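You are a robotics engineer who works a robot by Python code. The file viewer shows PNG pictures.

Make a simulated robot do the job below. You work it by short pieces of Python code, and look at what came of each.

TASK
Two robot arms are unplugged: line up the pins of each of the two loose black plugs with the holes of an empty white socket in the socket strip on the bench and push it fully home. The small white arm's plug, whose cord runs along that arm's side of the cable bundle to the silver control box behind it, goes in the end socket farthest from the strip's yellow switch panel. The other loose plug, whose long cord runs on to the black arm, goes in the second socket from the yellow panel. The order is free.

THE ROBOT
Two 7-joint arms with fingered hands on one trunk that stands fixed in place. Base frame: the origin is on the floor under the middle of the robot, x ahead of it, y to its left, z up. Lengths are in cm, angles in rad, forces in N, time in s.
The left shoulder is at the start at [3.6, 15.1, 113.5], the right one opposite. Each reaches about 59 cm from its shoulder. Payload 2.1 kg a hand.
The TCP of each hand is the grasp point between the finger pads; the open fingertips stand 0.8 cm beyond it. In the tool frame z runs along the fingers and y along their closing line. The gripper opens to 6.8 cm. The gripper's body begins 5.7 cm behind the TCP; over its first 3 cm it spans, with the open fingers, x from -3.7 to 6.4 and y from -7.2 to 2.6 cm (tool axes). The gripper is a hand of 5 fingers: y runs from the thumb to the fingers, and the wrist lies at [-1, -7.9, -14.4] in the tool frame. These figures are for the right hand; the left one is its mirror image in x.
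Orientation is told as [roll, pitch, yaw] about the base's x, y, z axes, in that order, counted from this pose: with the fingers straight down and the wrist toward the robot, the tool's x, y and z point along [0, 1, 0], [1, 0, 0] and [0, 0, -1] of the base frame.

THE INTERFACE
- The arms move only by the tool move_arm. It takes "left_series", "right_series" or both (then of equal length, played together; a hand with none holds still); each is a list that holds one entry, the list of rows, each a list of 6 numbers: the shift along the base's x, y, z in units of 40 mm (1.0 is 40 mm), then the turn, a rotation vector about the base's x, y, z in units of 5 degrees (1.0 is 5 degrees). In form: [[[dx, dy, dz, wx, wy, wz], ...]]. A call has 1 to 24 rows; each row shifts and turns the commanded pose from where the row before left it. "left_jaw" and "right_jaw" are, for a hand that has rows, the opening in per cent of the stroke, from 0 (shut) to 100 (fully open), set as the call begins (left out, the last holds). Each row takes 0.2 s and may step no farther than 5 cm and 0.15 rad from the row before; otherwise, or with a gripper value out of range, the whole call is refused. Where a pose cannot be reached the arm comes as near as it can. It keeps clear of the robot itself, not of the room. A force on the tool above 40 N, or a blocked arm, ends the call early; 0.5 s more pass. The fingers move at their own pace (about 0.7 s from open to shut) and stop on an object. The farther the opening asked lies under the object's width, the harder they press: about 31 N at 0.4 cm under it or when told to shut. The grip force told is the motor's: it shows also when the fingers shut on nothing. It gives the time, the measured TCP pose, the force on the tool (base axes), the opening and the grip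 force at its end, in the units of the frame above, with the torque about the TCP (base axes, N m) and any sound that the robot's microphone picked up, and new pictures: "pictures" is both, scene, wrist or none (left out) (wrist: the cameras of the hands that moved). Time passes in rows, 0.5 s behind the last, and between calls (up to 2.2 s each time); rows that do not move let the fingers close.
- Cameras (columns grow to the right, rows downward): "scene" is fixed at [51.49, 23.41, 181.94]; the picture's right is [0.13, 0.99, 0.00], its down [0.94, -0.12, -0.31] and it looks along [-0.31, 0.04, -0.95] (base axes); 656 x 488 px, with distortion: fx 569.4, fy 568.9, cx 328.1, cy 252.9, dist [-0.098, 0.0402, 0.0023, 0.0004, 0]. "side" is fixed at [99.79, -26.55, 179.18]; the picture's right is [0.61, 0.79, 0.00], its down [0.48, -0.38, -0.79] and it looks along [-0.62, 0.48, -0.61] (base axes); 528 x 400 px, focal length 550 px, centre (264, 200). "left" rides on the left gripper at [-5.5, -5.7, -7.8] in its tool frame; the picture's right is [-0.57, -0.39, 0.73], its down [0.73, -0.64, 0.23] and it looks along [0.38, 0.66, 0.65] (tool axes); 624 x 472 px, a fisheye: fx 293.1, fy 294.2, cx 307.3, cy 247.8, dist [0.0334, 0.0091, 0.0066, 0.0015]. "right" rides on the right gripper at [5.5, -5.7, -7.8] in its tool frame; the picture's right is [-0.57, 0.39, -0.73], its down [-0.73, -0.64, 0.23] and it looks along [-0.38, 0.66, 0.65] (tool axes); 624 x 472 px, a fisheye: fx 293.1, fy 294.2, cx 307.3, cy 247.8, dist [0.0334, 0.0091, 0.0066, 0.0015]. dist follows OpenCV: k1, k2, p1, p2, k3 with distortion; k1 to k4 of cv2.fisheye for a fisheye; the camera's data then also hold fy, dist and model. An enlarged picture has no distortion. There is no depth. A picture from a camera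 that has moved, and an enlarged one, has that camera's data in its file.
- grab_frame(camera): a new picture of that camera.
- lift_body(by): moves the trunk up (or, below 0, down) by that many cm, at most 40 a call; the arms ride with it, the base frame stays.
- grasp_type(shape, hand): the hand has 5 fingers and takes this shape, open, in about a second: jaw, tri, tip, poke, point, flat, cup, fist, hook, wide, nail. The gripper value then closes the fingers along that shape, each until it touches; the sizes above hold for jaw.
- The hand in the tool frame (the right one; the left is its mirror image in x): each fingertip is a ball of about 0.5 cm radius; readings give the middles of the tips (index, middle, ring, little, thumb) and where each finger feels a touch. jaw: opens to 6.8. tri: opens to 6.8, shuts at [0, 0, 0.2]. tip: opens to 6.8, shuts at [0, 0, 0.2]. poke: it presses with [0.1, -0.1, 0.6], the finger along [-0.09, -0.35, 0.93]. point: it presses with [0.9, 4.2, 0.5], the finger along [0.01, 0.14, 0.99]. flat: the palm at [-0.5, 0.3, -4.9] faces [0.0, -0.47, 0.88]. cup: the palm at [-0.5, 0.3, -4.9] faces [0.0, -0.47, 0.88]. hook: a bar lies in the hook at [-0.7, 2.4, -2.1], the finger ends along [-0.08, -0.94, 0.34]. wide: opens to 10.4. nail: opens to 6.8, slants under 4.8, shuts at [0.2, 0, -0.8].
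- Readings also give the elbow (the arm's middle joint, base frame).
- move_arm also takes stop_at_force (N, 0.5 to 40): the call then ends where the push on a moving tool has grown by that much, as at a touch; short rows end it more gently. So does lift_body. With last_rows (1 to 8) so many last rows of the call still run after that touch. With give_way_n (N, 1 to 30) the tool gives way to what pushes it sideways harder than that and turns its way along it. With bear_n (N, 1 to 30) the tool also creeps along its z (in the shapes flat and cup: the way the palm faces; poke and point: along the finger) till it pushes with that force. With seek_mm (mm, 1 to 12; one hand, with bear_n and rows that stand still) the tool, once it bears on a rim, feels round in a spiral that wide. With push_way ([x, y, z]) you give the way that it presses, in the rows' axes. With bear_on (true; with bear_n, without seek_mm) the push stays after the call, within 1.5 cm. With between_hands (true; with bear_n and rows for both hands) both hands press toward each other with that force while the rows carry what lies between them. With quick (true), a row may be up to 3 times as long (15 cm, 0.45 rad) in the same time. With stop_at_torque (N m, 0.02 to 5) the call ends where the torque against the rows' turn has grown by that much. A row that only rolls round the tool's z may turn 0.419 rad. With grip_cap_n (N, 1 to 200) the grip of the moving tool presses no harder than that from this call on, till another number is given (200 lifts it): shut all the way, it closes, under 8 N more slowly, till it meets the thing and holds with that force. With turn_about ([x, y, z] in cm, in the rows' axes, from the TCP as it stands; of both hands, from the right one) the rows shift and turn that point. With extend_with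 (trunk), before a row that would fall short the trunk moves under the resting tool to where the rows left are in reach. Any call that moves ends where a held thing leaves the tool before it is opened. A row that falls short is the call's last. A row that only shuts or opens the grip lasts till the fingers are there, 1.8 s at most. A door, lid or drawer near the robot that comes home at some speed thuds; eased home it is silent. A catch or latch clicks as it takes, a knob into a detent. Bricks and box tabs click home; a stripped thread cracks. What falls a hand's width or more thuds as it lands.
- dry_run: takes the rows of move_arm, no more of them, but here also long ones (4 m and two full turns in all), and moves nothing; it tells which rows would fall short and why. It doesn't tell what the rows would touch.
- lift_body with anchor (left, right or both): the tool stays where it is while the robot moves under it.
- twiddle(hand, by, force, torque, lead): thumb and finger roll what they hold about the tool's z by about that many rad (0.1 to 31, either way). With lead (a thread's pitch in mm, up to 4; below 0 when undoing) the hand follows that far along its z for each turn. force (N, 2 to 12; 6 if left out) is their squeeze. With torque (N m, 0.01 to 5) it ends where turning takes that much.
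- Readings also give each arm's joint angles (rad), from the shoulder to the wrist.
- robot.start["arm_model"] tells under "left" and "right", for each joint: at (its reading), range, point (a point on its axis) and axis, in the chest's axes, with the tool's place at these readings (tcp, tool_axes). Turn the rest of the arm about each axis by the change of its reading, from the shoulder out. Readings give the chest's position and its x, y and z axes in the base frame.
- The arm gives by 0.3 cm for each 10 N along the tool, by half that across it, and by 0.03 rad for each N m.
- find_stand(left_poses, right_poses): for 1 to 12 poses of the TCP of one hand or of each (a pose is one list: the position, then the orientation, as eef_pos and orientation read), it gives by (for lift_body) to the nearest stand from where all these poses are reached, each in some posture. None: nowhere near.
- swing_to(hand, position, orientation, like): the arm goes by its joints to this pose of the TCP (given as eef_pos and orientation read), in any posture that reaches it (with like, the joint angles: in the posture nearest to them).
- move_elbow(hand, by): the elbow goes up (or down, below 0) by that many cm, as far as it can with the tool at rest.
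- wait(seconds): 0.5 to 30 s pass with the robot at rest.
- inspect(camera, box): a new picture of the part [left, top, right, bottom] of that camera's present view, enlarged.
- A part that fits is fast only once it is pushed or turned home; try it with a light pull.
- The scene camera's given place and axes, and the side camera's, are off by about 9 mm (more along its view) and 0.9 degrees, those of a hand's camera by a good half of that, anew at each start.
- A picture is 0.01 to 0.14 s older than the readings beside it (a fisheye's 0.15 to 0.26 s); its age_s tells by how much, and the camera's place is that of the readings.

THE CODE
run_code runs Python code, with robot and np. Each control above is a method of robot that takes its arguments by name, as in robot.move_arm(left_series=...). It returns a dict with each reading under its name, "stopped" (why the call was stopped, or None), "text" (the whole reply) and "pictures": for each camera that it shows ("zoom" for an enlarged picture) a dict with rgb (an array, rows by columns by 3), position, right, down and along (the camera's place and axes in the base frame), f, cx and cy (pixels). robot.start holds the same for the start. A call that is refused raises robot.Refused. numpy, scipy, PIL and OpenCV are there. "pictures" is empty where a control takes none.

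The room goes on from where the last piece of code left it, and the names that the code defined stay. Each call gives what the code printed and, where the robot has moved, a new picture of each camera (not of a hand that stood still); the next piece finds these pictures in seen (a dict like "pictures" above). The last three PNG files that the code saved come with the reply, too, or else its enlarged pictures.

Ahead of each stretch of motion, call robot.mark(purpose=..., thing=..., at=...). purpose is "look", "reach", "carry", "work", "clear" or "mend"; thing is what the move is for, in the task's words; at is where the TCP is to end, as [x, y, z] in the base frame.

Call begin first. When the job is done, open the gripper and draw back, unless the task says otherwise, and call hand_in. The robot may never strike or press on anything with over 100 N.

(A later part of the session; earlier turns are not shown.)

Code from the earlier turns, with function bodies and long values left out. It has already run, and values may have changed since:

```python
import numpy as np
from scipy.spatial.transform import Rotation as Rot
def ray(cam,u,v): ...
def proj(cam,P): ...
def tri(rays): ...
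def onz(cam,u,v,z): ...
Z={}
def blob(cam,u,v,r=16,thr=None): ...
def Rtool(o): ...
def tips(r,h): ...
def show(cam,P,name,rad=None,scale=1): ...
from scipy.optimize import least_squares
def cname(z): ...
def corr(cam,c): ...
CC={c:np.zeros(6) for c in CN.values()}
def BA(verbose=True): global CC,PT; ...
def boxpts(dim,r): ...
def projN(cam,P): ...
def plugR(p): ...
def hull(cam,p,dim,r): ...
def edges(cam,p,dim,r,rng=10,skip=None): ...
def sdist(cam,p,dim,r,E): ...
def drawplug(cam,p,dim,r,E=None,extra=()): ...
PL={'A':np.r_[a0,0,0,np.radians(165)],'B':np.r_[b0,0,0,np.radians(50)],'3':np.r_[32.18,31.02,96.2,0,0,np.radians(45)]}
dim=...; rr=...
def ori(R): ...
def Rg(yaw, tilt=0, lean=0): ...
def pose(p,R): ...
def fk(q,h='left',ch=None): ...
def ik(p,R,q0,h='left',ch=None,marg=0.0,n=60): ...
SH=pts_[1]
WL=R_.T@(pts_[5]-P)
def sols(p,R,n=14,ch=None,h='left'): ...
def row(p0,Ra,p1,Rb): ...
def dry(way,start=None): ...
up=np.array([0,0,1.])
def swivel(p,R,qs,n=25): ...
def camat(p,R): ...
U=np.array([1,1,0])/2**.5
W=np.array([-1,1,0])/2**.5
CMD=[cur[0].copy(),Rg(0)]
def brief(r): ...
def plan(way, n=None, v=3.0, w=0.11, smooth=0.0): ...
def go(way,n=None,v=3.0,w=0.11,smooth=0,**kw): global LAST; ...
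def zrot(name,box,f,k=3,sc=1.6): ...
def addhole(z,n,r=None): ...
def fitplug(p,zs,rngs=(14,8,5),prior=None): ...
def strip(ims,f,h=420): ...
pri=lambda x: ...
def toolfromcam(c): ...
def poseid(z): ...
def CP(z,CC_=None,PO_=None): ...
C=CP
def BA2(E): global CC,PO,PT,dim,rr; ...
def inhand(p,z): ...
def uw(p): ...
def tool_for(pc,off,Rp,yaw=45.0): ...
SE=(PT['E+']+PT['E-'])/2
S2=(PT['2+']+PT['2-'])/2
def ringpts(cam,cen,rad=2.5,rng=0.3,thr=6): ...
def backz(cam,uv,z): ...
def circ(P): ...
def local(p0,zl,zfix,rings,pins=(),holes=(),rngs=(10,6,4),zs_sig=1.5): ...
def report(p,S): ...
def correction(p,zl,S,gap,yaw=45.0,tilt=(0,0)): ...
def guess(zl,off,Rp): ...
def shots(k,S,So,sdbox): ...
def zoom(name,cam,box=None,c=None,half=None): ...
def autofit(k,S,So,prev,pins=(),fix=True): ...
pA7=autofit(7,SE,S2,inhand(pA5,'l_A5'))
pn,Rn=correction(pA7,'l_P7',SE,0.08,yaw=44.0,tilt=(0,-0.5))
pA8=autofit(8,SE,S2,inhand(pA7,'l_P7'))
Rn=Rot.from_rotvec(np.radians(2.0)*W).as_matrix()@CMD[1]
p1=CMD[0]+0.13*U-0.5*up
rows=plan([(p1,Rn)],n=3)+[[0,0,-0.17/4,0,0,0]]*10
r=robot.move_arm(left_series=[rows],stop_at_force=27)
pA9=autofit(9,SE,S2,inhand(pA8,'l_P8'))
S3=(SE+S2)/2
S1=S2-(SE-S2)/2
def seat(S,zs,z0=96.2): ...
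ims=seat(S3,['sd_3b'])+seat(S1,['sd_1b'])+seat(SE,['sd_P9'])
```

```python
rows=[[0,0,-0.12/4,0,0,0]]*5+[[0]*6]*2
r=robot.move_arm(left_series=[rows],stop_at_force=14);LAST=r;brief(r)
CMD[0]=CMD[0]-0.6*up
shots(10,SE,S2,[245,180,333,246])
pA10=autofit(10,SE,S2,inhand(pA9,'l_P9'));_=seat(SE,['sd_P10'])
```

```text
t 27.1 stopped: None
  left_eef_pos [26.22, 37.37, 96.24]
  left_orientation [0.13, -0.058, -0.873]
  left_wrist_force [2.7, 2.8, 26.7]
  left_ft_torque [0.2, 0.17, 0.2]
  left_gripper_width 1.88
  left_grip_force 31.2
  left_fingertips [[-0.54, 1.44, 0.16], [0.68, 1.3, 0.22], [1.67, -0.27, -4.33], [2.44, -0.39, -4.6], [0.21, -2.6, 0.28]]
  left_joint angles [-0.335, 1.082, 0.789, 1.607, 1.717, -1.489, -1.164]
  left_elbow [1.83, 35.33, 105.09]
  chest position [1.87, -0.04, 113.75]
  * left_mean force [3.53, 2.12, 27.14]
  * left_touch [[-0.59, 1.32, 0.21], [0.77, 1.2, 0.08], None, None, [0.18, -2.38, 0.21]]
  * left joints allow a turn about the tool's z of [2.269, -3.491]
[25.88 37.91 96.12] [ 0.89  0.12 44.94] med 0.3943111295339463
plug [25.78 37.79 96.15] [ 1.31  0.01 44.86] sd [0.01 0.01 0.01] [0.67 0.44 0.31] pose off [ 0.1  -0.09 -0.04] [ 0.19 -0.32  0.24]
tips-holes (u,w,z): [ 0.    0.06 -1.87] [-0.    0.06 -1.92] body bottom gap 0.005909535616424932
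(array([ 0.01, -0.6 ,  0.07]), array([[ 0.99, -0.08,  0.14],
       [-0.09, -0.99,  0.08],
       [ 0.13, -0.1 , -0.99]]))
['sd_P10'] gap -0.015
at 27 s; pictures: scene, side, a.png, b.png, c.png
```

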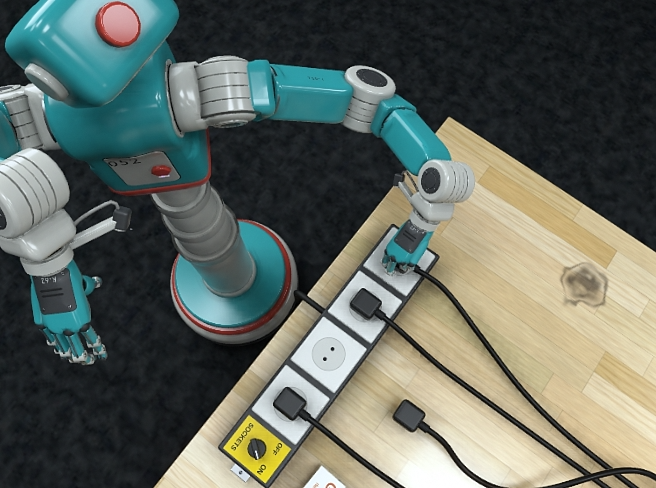

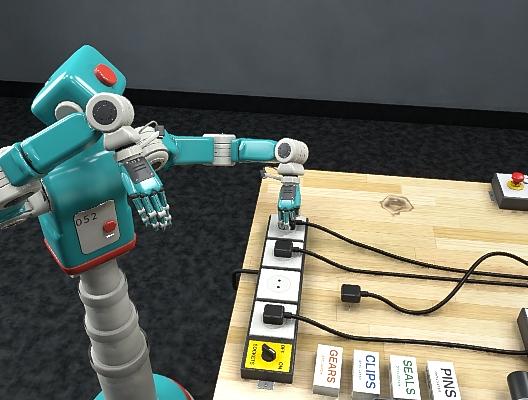

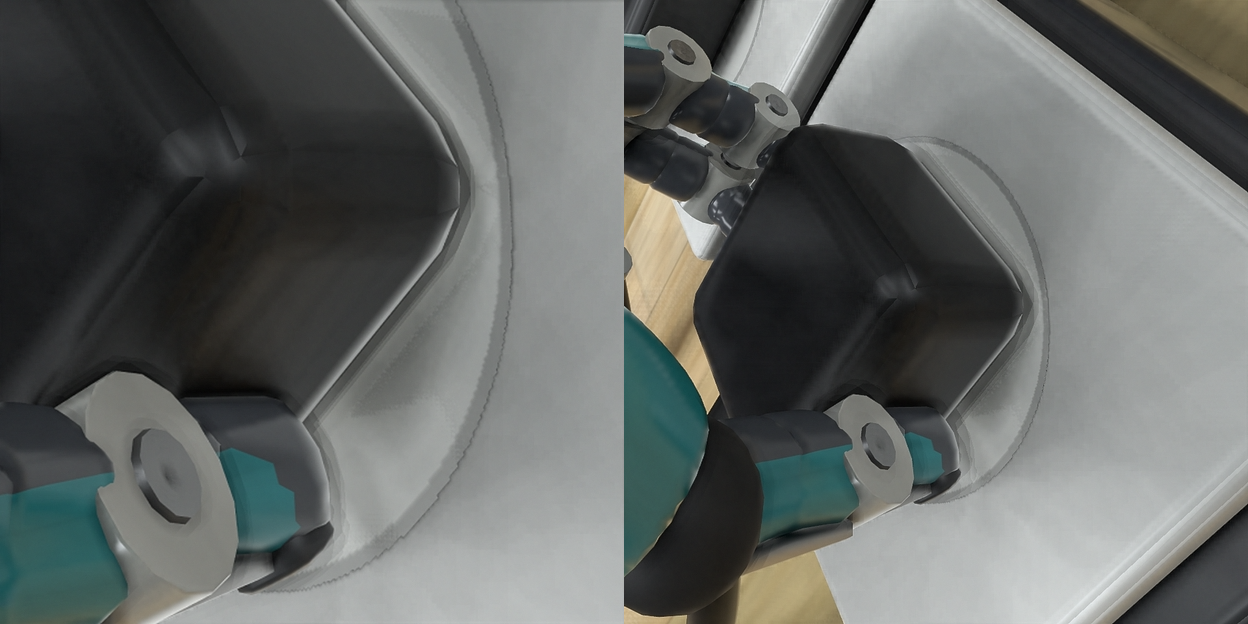

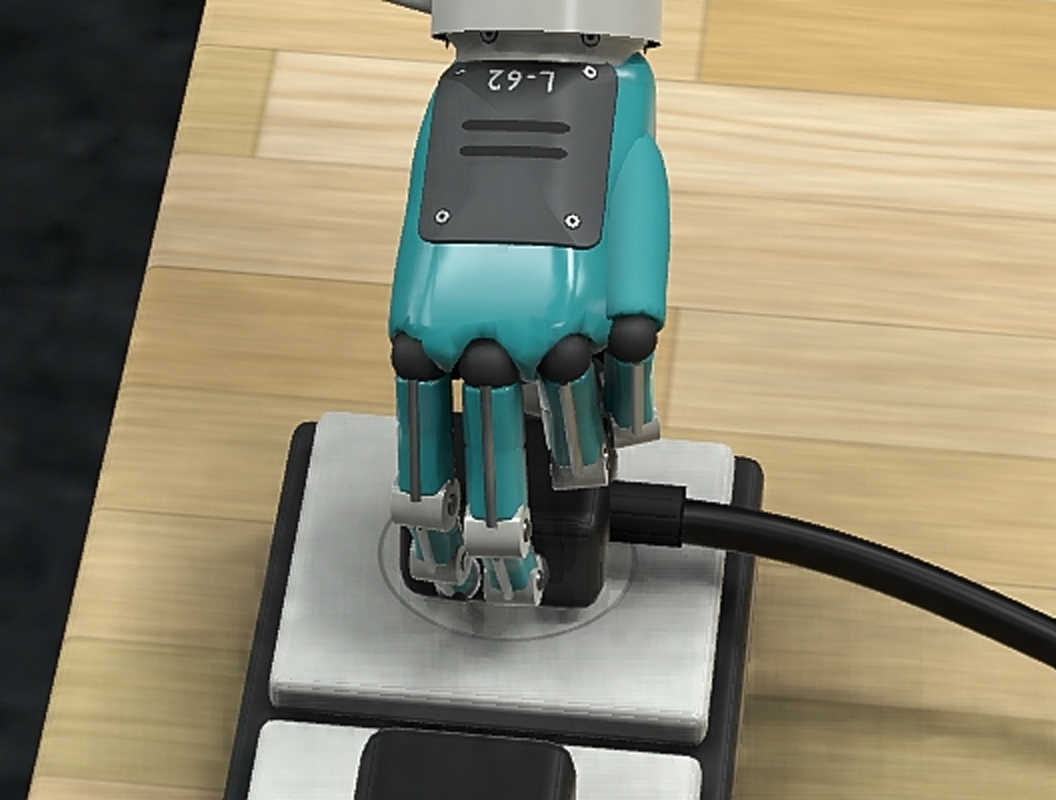

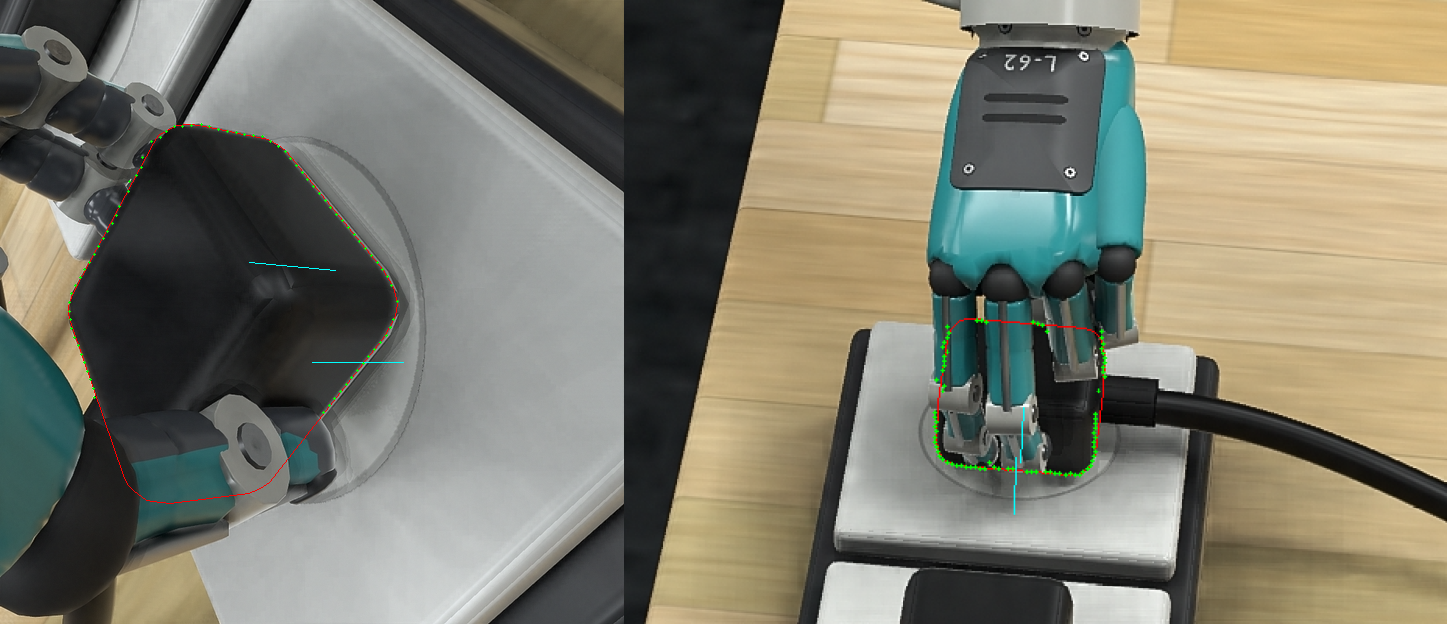

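```python
robot.mark(purpose='clear',thing="small white arm's plug",at=[26.2,37.4,101.0])
print(CMD[0])
r=go([(CMD[0]+[-0.05,0,0.95],CMD[1])],n=2)
def graspB(t):
    R=Rg(-44.3,t);return PL['B'][:3]+0.27*up-0.1*U-0.25*W,R
cur=(CMD[0].copy(),CMD[1].copy())
for t in(26,28,30,32,35):
    g,R=graspB(t)
    way=[(CMD[0]+5*up,CMD[1]),(np.array([37,35,103.5]),Rg(-46,20)),(g-4*R[:,2],R),(g,R),(g+3*up-0.8*U,R),(S2+5*up+4*U,R),(S2+4.2*up,R),(S2+0.4*up,R),(S2+9*up,R)]
    print(t,np.linalg.norm(g+R@WL-SH),dry(way)['text'].split('\n')[0])
```

```text
[26.37 37.66 95.02]
t 28.0 stopped: None
  left_eef_pos [26.21, 37.44, 96.36]
  left_orientation [0.121, -0.059, -0.876]
  left_wrist_force [6.3, -0.9, 8.6]
  left_ft_torque [0.07, 0.09, 0.13]
  left_gripper_width 1.84
  left_grip_force 31.1
  left_fingertips [[-0.6, 1.5, 0.16], [0.72, 1.47, 0.22], [1.67, -0.27, -4.33], [2.44, -0.39, -4.6], [0.14, -2.42, 0.23]]
  left_joint angles [-0.337, 1.082, 0.805, 1.613, 1.721, -1.506, -1.155]
  left_elbow [1.79, 35.25, 104.92]
  chest position [2.02, 0.16, 113.61]
  * left_touch [[-0.65, 1.39, 0.17], [0.71, 1.2, 0.2], None, None, [0.08, -2.41, 0.19]]
  * left joints allow a turn about the tool's z of [0.524, -2.793]
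26 42.792116697870284 every row is in reach
28 42.37700491 every row is in reach
30 41.9730313129577 every row is in reach
32 41.58101975926493 every row is in reach
35 41.01723729423527 every row is in reach
at 28 s; pictures: scene, side
```

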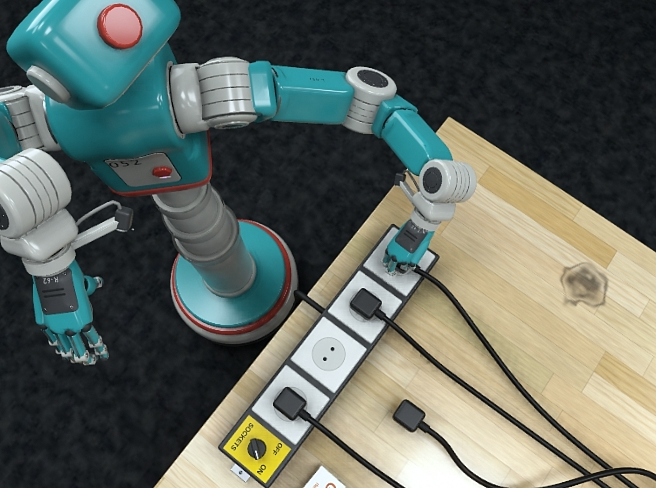

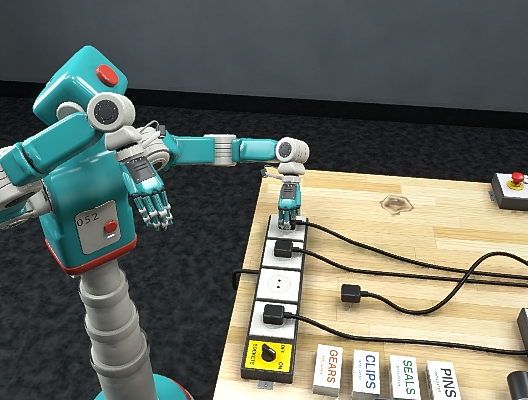

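```python
p1=CMD[0]+4.5*up
rows=[[0]*6]*3+plan([(p1,CMD[1])],n=4)
r=robot.move_arm(left_series=[rows],left_jaw=88);brief(r);CMD[0]=p1
assert not r['stopped'] and r['left_gripper_width']>5.5
gB,RB=graspB(32)
robot.mark(purpose='reach',thing="black arm's plug",at=[float(v) for v in gB])
r=go([(np.array([31,36.8,103]),Rg(-48,12)),(np.array([42,34,103]),Rg(-45,28)),(gB-4*RB[:,2],RB)],v=2.6,smooth=2);rB=r
c=corr(robot.grab_frame(camera='left')['pictures']['left'],CC['left'])
zoom('l_B2','left',c=proj(c,PL['B'][:3]),half=80);zoom('sd_B2','side',[300,250,388,316]);zoom('sd_Edone','side',[245,190,333,256])
p,ims=fitplug(PL['B'],['l_B2'],(40,25,12,6),prior=pri)
pt,Rt=toolfromcam(Z['l_B2']);print('plug - tcp (hand cam)',p[:3]-pt,'fixed',PL['B'][:3]-pt,'cmd-tcp',CMD[0]-pt)
strip(ims,'a.png',624);strip(seat(SE,['sd_Edone']),'b.png',600)
T=pt+np.array(r['left_fingertips'])@Rt.T;show(C('sd_B2'),T[[0,1,4]],'c.png',0.5,2)
```

```text
t 31.4 stopped: None
  left_eef_pos [26.12, 37.6, 100.71]
  left_orientation [0.118, -0.059, -0.873]
  left_wrist_force [-0.3, 0.5, -0.1]
  left_ft_torque [-0.03, 0.01, 0.01]
  left_gripper_width 6.02
  left_grip_force 0.0
  left_fingertips [[-0.6, 3.52, 0.27], [0.59, 3.53, 0.25], [1.52, -0.35, -3.63], [2.4, -0.51, -4.05], [0.02, -3.49, 0.24]]
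  left_joint angles [-0.305, 1.157, 0.894, 1.625, 1.765, -1.609, -1.058]
  left_elbow [2.16, 35.92, 106.63]
  chest position [1.86, 0.29, 113.7]
  * left joints allow a turn about the tool's z of [2.094, -3.665]
t 35.0 stopped: None
  left_eef_pos [47.87, 33.28, 97.93]
  left_orientation [0.555, 0.0, -0.774]
  left_wrist_force [-1.0, -0.4, 0.5]
  left_ft_torque [0.01, -0.02, -0.03]
  left_gripper_width 6.02
  left_grip_force 0.1
  left_fingertips [[-0.6, 3.52, 0.27], [0.59, 3.53, 0.25], [1.52, -0.35, -3.63], [2.4, -0.51, -4.05], [0.02, -3.49, 0.24]]
  left_joint angles [-1.14, 2.203, 0.752, 1.112, 2.311, -0.408, -1.182]
  left_elbow [17.55, 32.01, 116.95]
  chest position [2.18, 0.21, 113.84]
  * left joints allow a turn about the tool's z of [0.175, -0.524]
[49.57 35.2  94.17] [-0.   -0.56 46.16] med 0.7093912733486718
plug - tcp (hand cam) [ 1.66  1.87 -3.77] fixed [ 1.59  1.86 -3.84] cmd-tcp [ 0.22  0.09 -0.18]
['sd_Edone'] gap -0.025
at 35 s; pictures: scene, left, side, a.png, b.png, c.png
```

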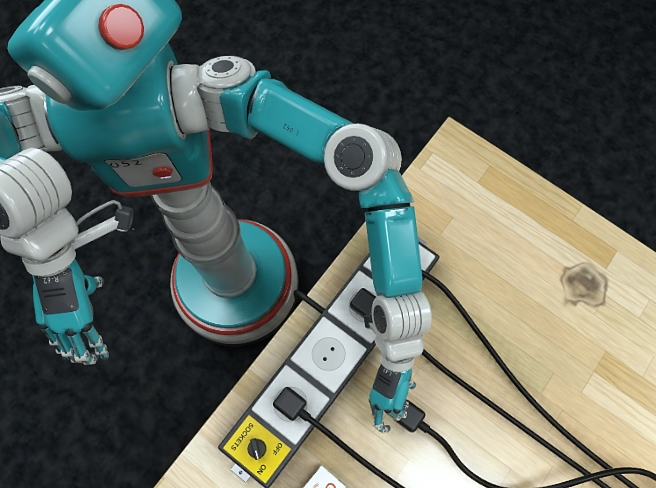

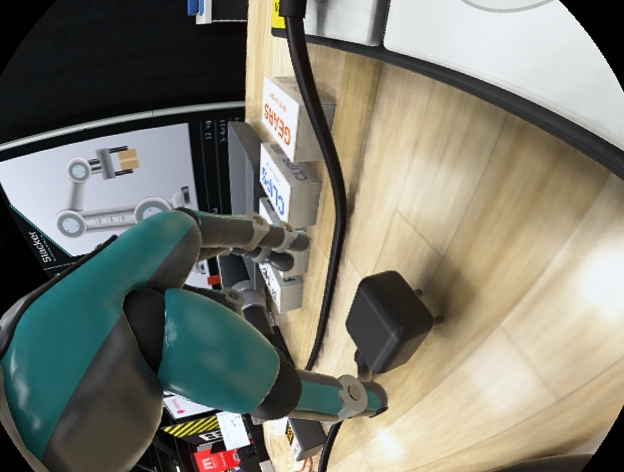

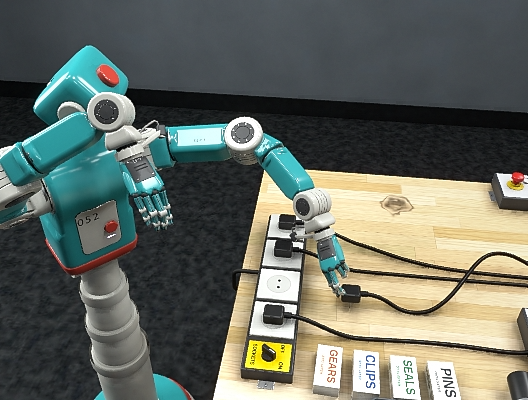

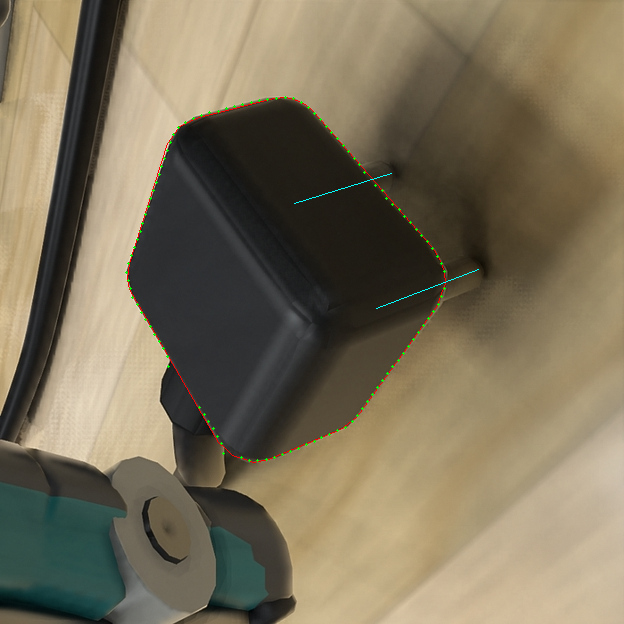

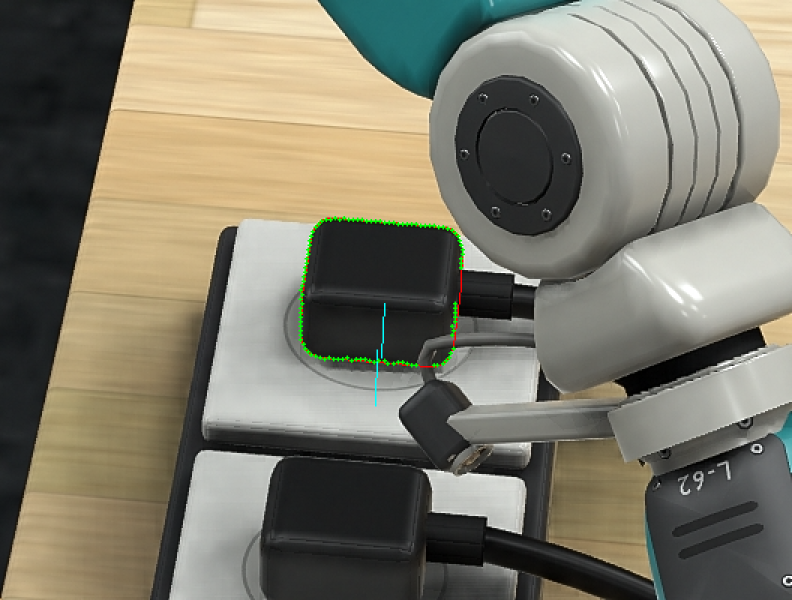

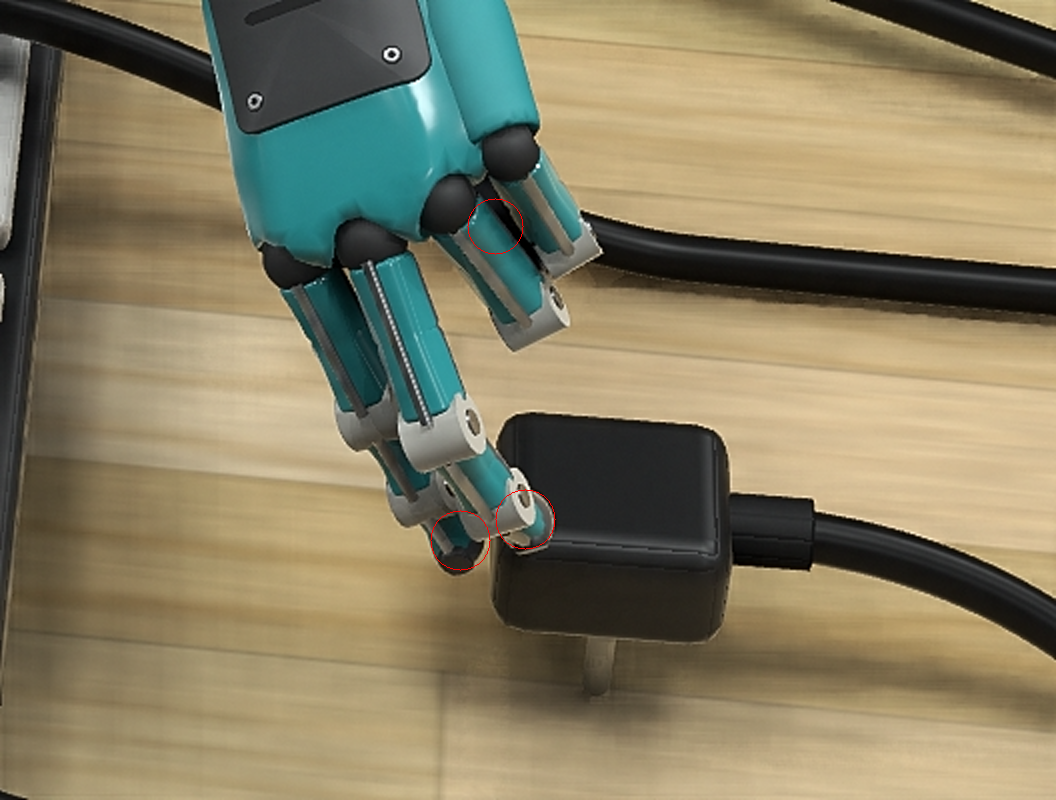

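```python
pB=(p[:3]+PL['B'][:3])/2
dp=pB+0.27*up-0.1*U-0.25*W-pt;print(dp)
cur=(CMD[0].copy(),CMD[1].copy());g=CMD[0]+dp
rows=plan([(g,RB)],n=5);d=robot.dry_run(left_series=[rows]);print(d['text'])
print(dry([(g,RB),(g+3*up-0.8*U,RB),(S2+5*up+4*U,RB),(S2+4.2*up,RB),(S2+0.4*up,RB),(S2+9*up,RB)])['text'])
chB=(np.array(rB['chest position']),np.array(rB['chest axes']).T);qB=np.array(rB['left_joint angles'])
Pf=fk(qB,ch=chB)[0];print(Pf)
q,e=ik(Pf+dp,RB,qB,ch=chB,n=300);print(q,e,fk(q,ch=chB)[0]-Pf-dp)
```

```text
[ 1.73  1.62 -3.54]
left hand would fall short: row 3, 4, 5 (row 3: joint 1, 5 at its end (1 is at the shoulder); short by 1.2 cm and 0.0 rad; another posture of the arm reaches the last pose; with extend_with the robot looks for a place from which the rows are in reach)
left fingertips at the last pose, as now bent (base frame): [[51.8, 32.2, 93.8], [52.5, 32.9, 94.4], [48.9, 34.8, 98.2], [49.1, 35.2, 99.1], [47.1, 37.4, 94.2]]
left hand would fall short: row 1, 6 (row 1: joint 1, 5 at its end (1 is at the shoulder); short by 2.6 cm and 0.0 rad; another posture of the arm reaches the last pose; with extend_with the robot looks for a place from which the rows are in reach)
left fingertips at the last pose, as now bent (base frame): [[40.9, 21.8, 103.5], [41.6, 22.5, 104.1], [37.9, 24.3, 108.0], [38.2, 24.7, 108.8], [36.2, 27.0, 103.9]]
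[47.54 33.14 98.26]
[-1.15  2.33  0.49  1.04  2.86 -0.28 -1.56] 2.00765297770369 [-1.34 -0.69  0.95]
at 35 s; pictures: scene, side
```

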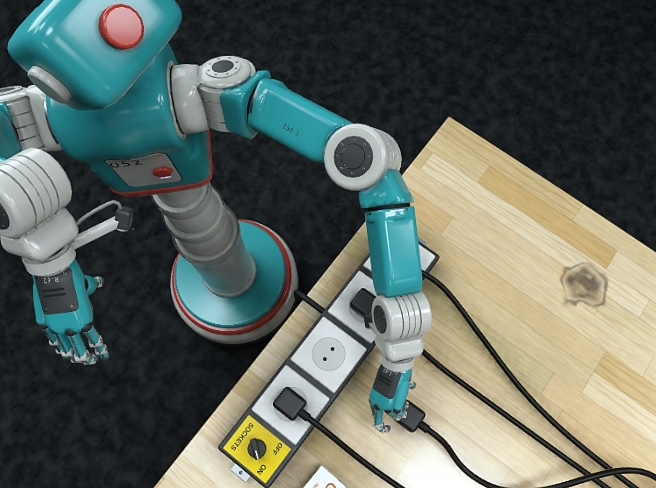

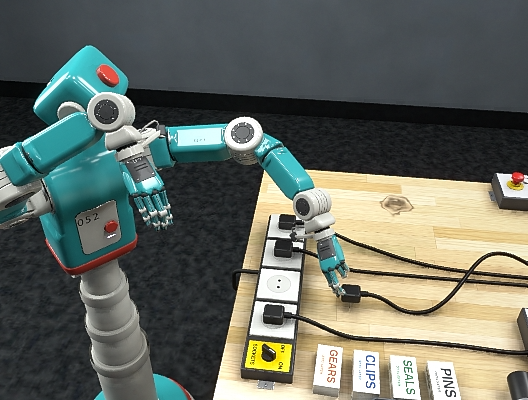

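```python
def track(ps,q,ch,R=RB):
    out=[]
    for p_ in ps:
        q,e=ik(p_,R,q,ch=ch,marg=0.02,n=200);out.append((q.copy(),e))
    return out
offm=Pf-pt
for dz in(0,3.5,6,8,10,12,14):
    q=qB.copy()
    for k in np.linspace(0,dz,8):
        ch=(chB[0]-k*up,chB[1]);q,e=ik(Pf,RB,q,ch=ch,marg=0.02)
    ps=[Pf+dp*s for s in np.linspace(0,1,6)];g_=ps[-1]
    ps+=[g_+(S2+4.2*up+offm-g_)*s+3*up*np.sin(np.pi*s) for s in np.linspace(0,1,10)]+[S2+offm+z*up for z in(3,2,1,0)]
    o=track(ps,q,ch);print(dz,'grasp',o[5][0],round(o[5][1],2),'| socket',o[-1][0],round(o[-1][1],2),'max err',round(max(a[1] for a in o),2),fk(o[-1][0],ch=ch)[2][3])
print(robot.find_stand(left_poses=[pose(g,RB),pose(S2+1.4*up,RB)])['text'])
```

```text
0 grasp [-1.13  2.33  0.47  1.06  2.84 -0.26 -1.53] 2.23 | socket [-0.66  2.5  -0.03  2.    2.8   0.37 -1.25] 0.0 max err 2.23 [ 17.34  28.27 124.91]
3.5 grasp [-1.13  2.34  0.54  0.92  2.84 -0.43 -1.55] 0.74 | socket [-0.5   2.54 -0.08  2.03  2.84  0.26 -1.23] 0.0 max err 0.74 [ 15.63  27.66 123.8 ]
6 grasp [-1.13  2.35  0.6   0.82  2.78 -0.55 -1.51] 0.01 | socket [-0.41  2.2   0.16  2.04  0.98 -0.36  0.42] 0.01 max err 0.02 [ 12.18  32.48 118.2 ]
8 grasp [-1.13  2.31  0.79  0.81  2.51 -0.63 -1.36] 0.02 | socket [-0.32  2.3   0.08  2.03  1.13 -0.29  0.35] 0.01 max err 0.02 [ 11.76  31.18 118.38]
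10 grasp [-1.1   2.31  0.84  0.79  2.43 -0.7  -1.32] 0.01 | socket [-0.25  2.34  0.07  2.02  1.4  -0.28  0.13] 0.01 max err 0.02 [ 11.02  30.64 117.44]
12 grasp [-1.06  2.33  0.84  0.75  2.43 -0.76 -1.31] 0.01 | socket [-0.2   2.28  0.14  1.99  1.59 -0.4  -0.08] 0.01 max err 0.01 [ 10.14  31.36 115.05]
14 grasp [-1.03  2.36  0.84  0.68  2.44 -0.83 -1.32] 0.02 | socket [-0.17  2.24  0.21  1.96  1.7  -0.51 -0.2 ] 0.01 max err 0.02 [  9.56  31.86 112.69]
by: None
at 35 s; pictures: scene, side
```

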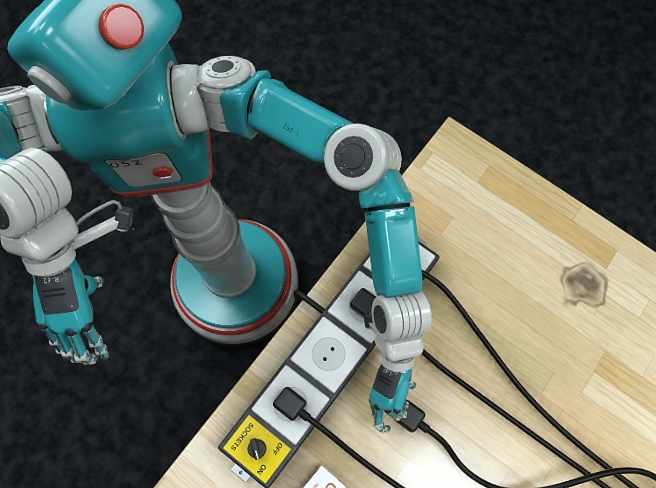

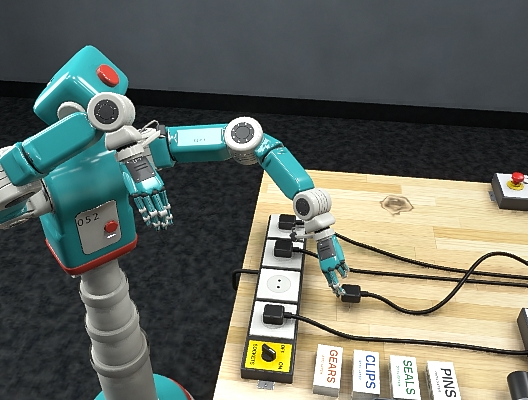

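```python
robot.mark(purpose='reach',thing="black arm's plug",at=[float(v) for v in gB])
r=robot.lift_body(by=-10,anchor='left');brief(r);print(r['chest axes'],r['right_eef_pos']);rB2=r
c=corr(robot.grab_frame(camera='left')['pictures']['left'],CC['left'])
zoom('l_B3','left',c=proj(c,PL['B'][:3]),half=80);zoom('sd_B3','side',[300,250,388,316])
p,ims=fitplug(PL['B'],['l_B3'],(40,25,12,6),prior=pri)
pt,Rt=toolfromcam(Z['l_B3']);print('plug - tcp (hand cam)',p[:3]-pt,'fixed',PL['B'][:3]-pt,'cmd-tcp',CMD[0]-pt,np.degrees(ori(Rt)),np.degrees(ori(RB)))
T=pt+np.array(r['left_fingertips'])@Rt.T;show(C('sd_B3'),T[[0,1,4]],'c.png',0.5,2)
pB=(p[:3]+PL['B'][:3])/2
dp=pB+0.27*up-0.1*U-0.25*W-pt;print(dp)
cur=(CMD[0].copy(),CMD[1].copy());g=CMD[0]+dp
rows=plan([(g,RB)],n=5);d=robot.dry_run(left_series=[rows]);print(d['text'])
print(dry([(g,RB),(g+3*up-0.8*U,RB),(S2+5*up+4*U,RB),(S2+4.2*up,RB),(S2+0.4*up,RB),(S2+9*up,RB)])['text'])
```

```text
t 37.2 stopped: None
  left_eef_pos [47.8, 33.37, 98.01]
  left_orientation [0.555, 0.0, -0.774]
  left_wrist_force [-0.4, -0.6, 0.1]
  left_ft_torque [-0.02, 0.01, 0.01]
  left_gripper_width 6.02
  left_grip_force 0.0
  left_fingertips [[-0.6, 3.52, 0.27], [0.59, 3.53, 0.25], [1.52, -0.35, -3.63], [2.4, -0.51, -4.05], [0.02, -3.49, 0.24]]
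  left_joint angles [-0.735, 2.204, 0.667, 1.155, 2.236, -0.668, -1.051]
  left_elbow [16.69, 31.99, 111.4]
  chest position [3.17, 0.2, 103.9]
[[0.9923, -0.0002, -0.1237], [0.0, 1.0, -0.0018], [0.1237, 0.0018, 0.9923]] [36.38, 1.13, 114.38]
[49.6  35.23 93.99] [-0.01 -0.12 45.96] med 0.7132440429830638
plug - tcp (hand cam) [ 1.74  1.92 -3.96] fixed [ 1.64  1.88 -3.85] cmd-tcp [ 0.27  0.11 -0.19] [ 31.84  -0.14 -44.36] [ 32.    0.  -44.3]
[ 1.79  1.65 -3.64]
every row is in reach
left fingertips at the last pose, as now bent (base frame): [[51.9, 32.2, 93.7], [52.6, 33.0, 94.4], [48.9, 34.8, 98.2], [49.2, 35.2, 99.0], [47.2, 37.5, 94.1]]
every row is in reach
left fingertips at the last pose, as now bent (base frame): [[40.9, 21.8, 103.5], [41.6, 22.5, 104.2], [37.9, 24.4, 108.0], [38.1, 24.7, 108.9], [36.2, 27.0, 103.9]]
at 37 s; pictures: scene, right, side, c.png
```

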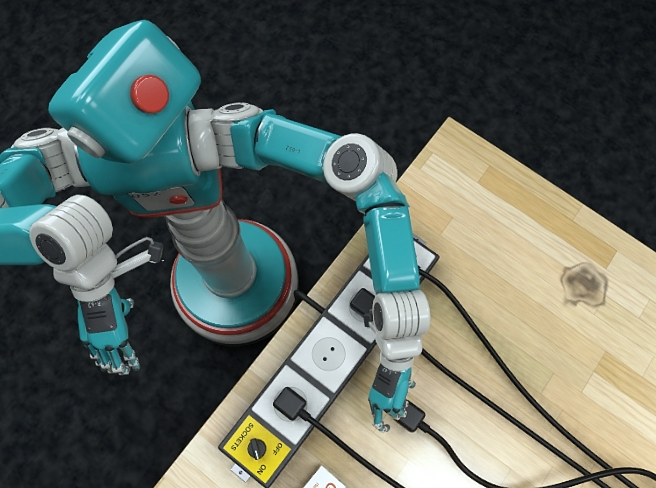

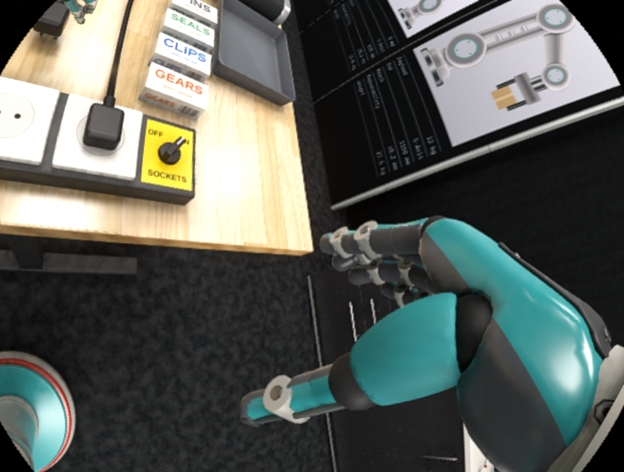

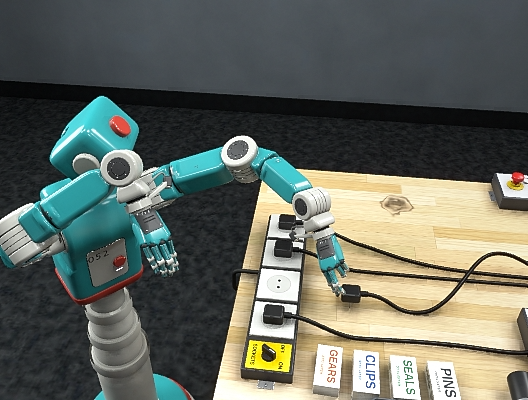

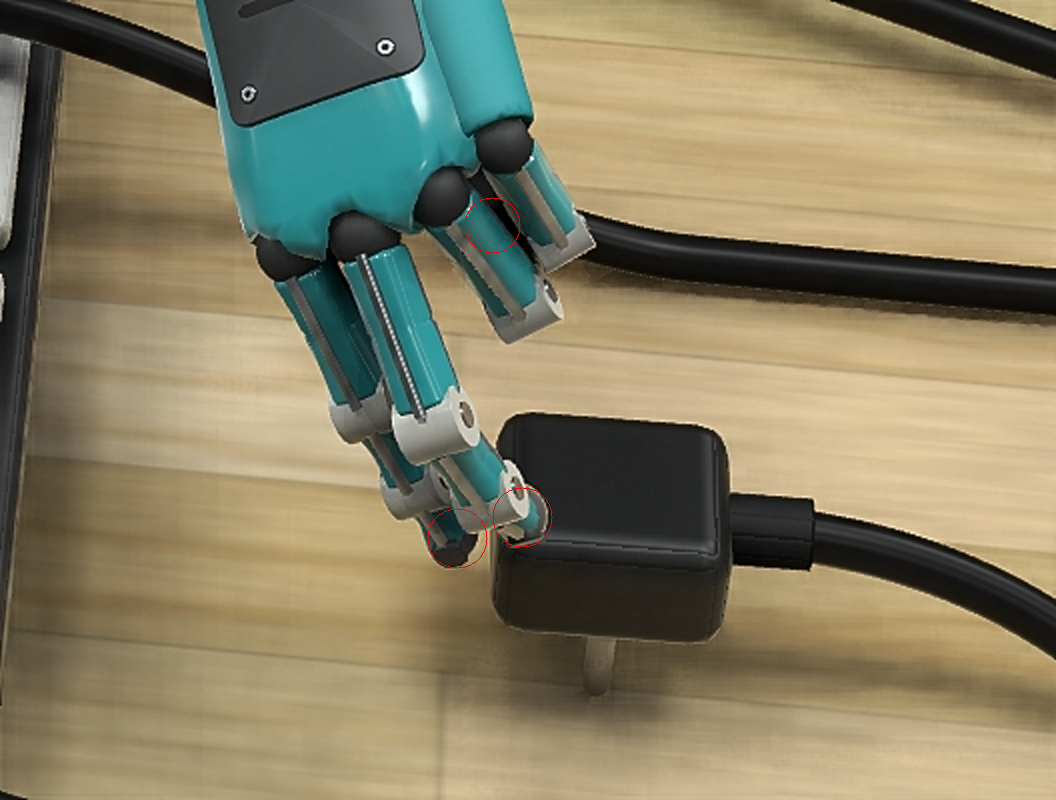

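```python
RB=Rg(-44.2,28);g=CMD[0]+dp
chB=(np.array(rB2['chest position']),np.array(rB2['chest axes']).T);qB=np.array(rB2['left_joint angles'])
q,e=ik(fk(qB,ch=chB)[0]+dp,RB,qB,ch=chB,n=300);print(q,e)
d=robot.dry_run(left_series=[plan([(g,RB)],n=5)])['text'];print(d)
assert e<0.05 and d.startswith('every')
r=go([(g,RB)],n=5)
zoom('l_B4','left',[240,220,450,410])
pt,Rt=toolfromcam(Z['l_B4'])
p,ims=fitplug(PL['B'],['l_B4'],(40,25,12,6),prior=pri);print('plug-tcp uw',uw(p[:3]-pt),uw(PL['B'][:3]-pt));strip(ims,'a.png',624)
zoom('sd_B4','side',[305,255,393,321]);T=pt+np.array(r['left_fingertips'])@Rt.T;show(C('sd_B4'),T[[0,1,4]],'c.png',0.5,2)
```

```text
[-1.04  2.29  0.85  0.79  2.45 -0.77 -1.3 ] 0.01955723563291846
every row is in reach
left fingertips at the last pose, as now bent (base frame): [[51.8, 32.2, 93.7], [52.6, 33.0, 94.3], [49.1, 35.0, 98.2], [49.4, 35.4, 99.0], [47.2, 37.4, 94.1]]
t 39.1 stopped: None
  left_eef_pos [49.5, 34.97, 94.21]
  left_orientation [0.487, -0.004, -0.773]
  left_wrist_force [1.0, 0.2, 0.8]
  left_ft_torque [0.0, 0.01, 0.04]
  left_gripper_width 6.02
  left_grip_force 0.2
  left_fingertips [[-0.6, 3.52, 0.27], [0.59, 3.53, 0.25], [1.52, -0.35, -3.63], [2.4, -0.51, -4.05], [0.02, -3.49, 0.24]]
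  left_joint angles [-1.058, 2.286, 0.864, 0.785, 2.445, -0.771, -1.312]
  left_elbow [19.79, 30.3, 108.07]
  chest position [3.19, 0.2, 103.89]
  * left joints allow a turn about the tool's z of [0.175, -0.524]
[49.47 35.14 94.08] [ 0.08 -0.35 45.63] med 0.474371034733057
plug-tcp uw [ 0.02  0.22 -0.2 ] [ 0.08  0.23 -0.17]
at 39 s; pictures: scene, left, side, a.png, c.png
```

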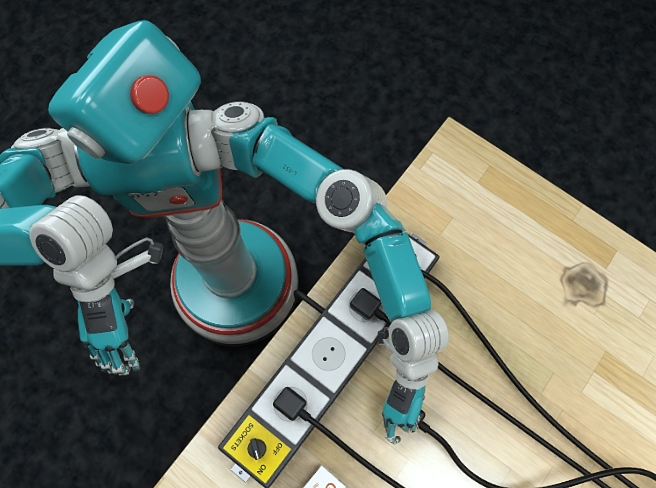

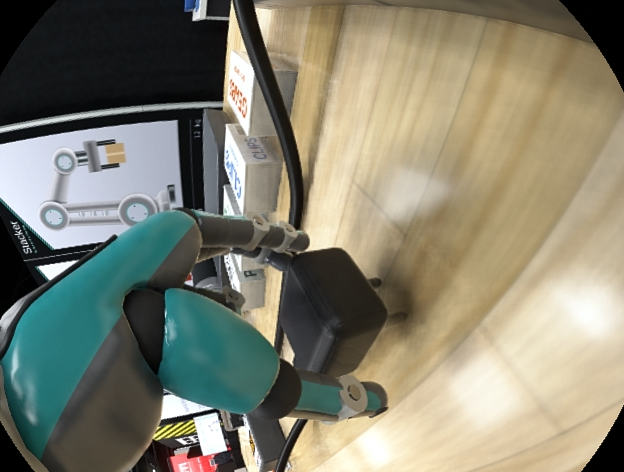

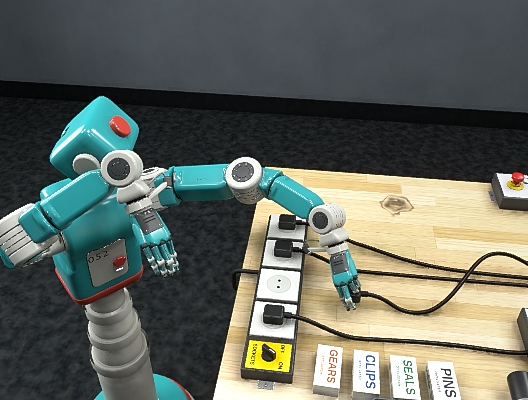

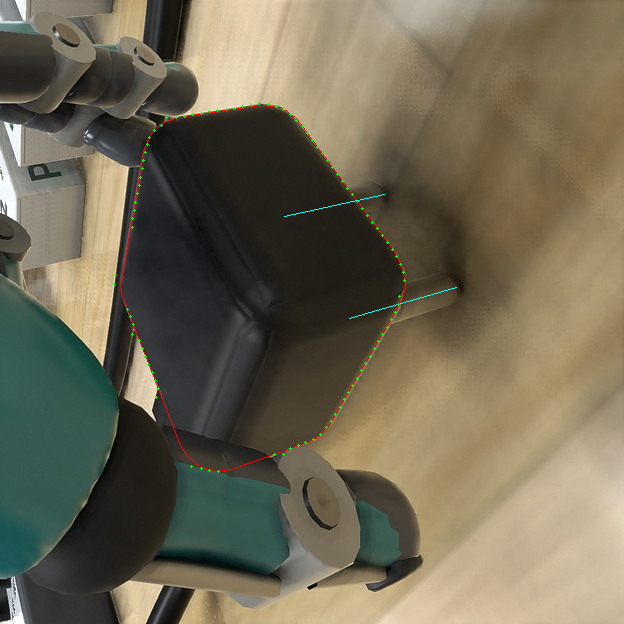

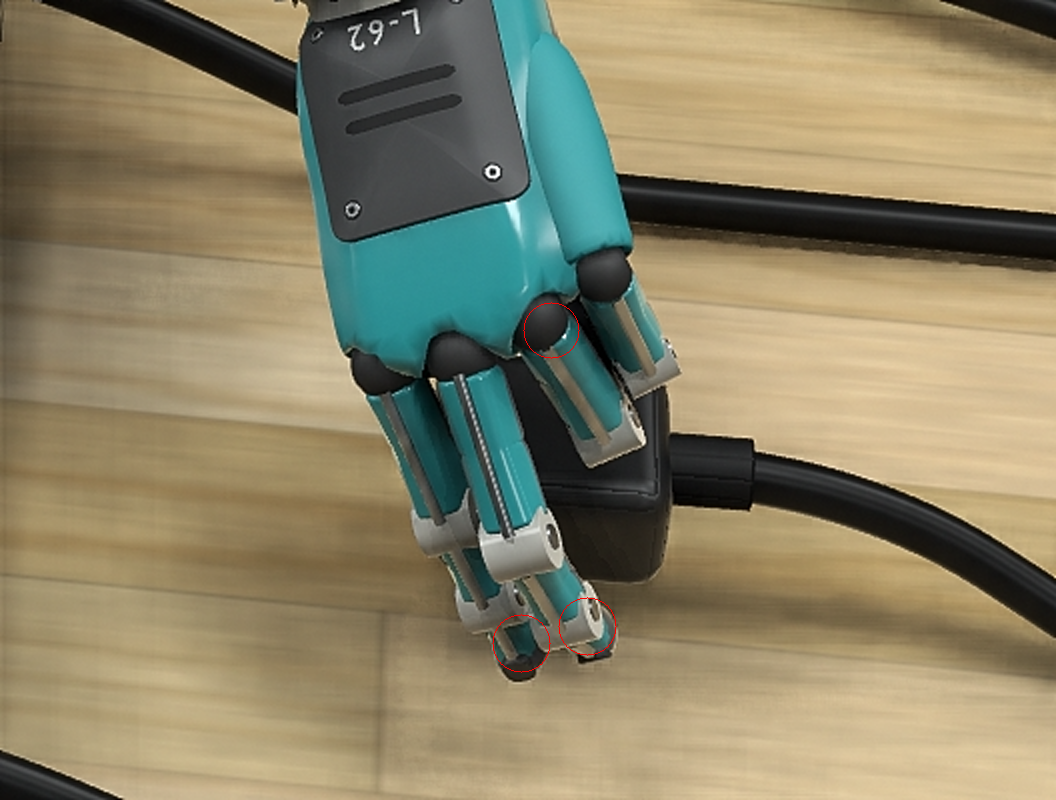

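```python
r=robot.move_arm(left_series=[[[0,0,0.12/4,0,0,0]]+[[0]*6]*4],left_jaw=0);LAST=r;brief(r);CMD[0]=CMD[0]+0.12*up
zoom('l_B5','left',[240,220,450,410]);zoom('sd_B5','side',[305,255,393,321])
pB5,ims=fitplug(PL['B'],['l_B5'],(40,25,12,6));strip(ims+[drawplug(C('sd_B5'),pB5,dim,rr)],'a.png',624)
offB,RpB=inhand(pB5,'l_B5');print(offB,RpB)
```

```text
t 40.6 stopped: None
  left_eef_pos [49.64, 34.82, 94.45]
  left_orientation [0.487, -0.004, -0.773]
  left_wrist_force [0.2, -0.5, -0.1]
  left_ft_torque [-0.01, -0.04, 0.01]
  left_gripper_width 3.45
  left_grip_force 0.0
  left_fingertips [[-0.62, 2.13, 0.32], [0.6, 2.11, 0.26], [1.52, -0.35, -3.63], [2.4, -0.51, -4.05], [-0.01, -2.4, 0.25]]
  left_joint angles [-1.052, 2.288, 0.864, 0.782, 2.443, -0.777, -1.311]
  left_elbow [19.91, 30.34, 108.58]
  chest position [3.2, 0.19, 103.89]
  * left_mean force [-0.1, 0.0, 0.28]
  * left_touch [[-0.56, 1.71, 0.26], None, None, None, [-0.11, -1.96, 0.2]]
  * left joints allow a turn about the tool's z of [0.175, -0.524]
[49.73 34.98 94.09] [-1.82 -0.47 44.74] med 0.5308933391892339
[-0.05  0.08  0.33] [[ 0.89  0.    0.46]
 [ 0.02 -1.   -0.03]
 [ 0.46  0.03 -0.89]]
at 41 s; pictures: scene, left, side, a.png
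```

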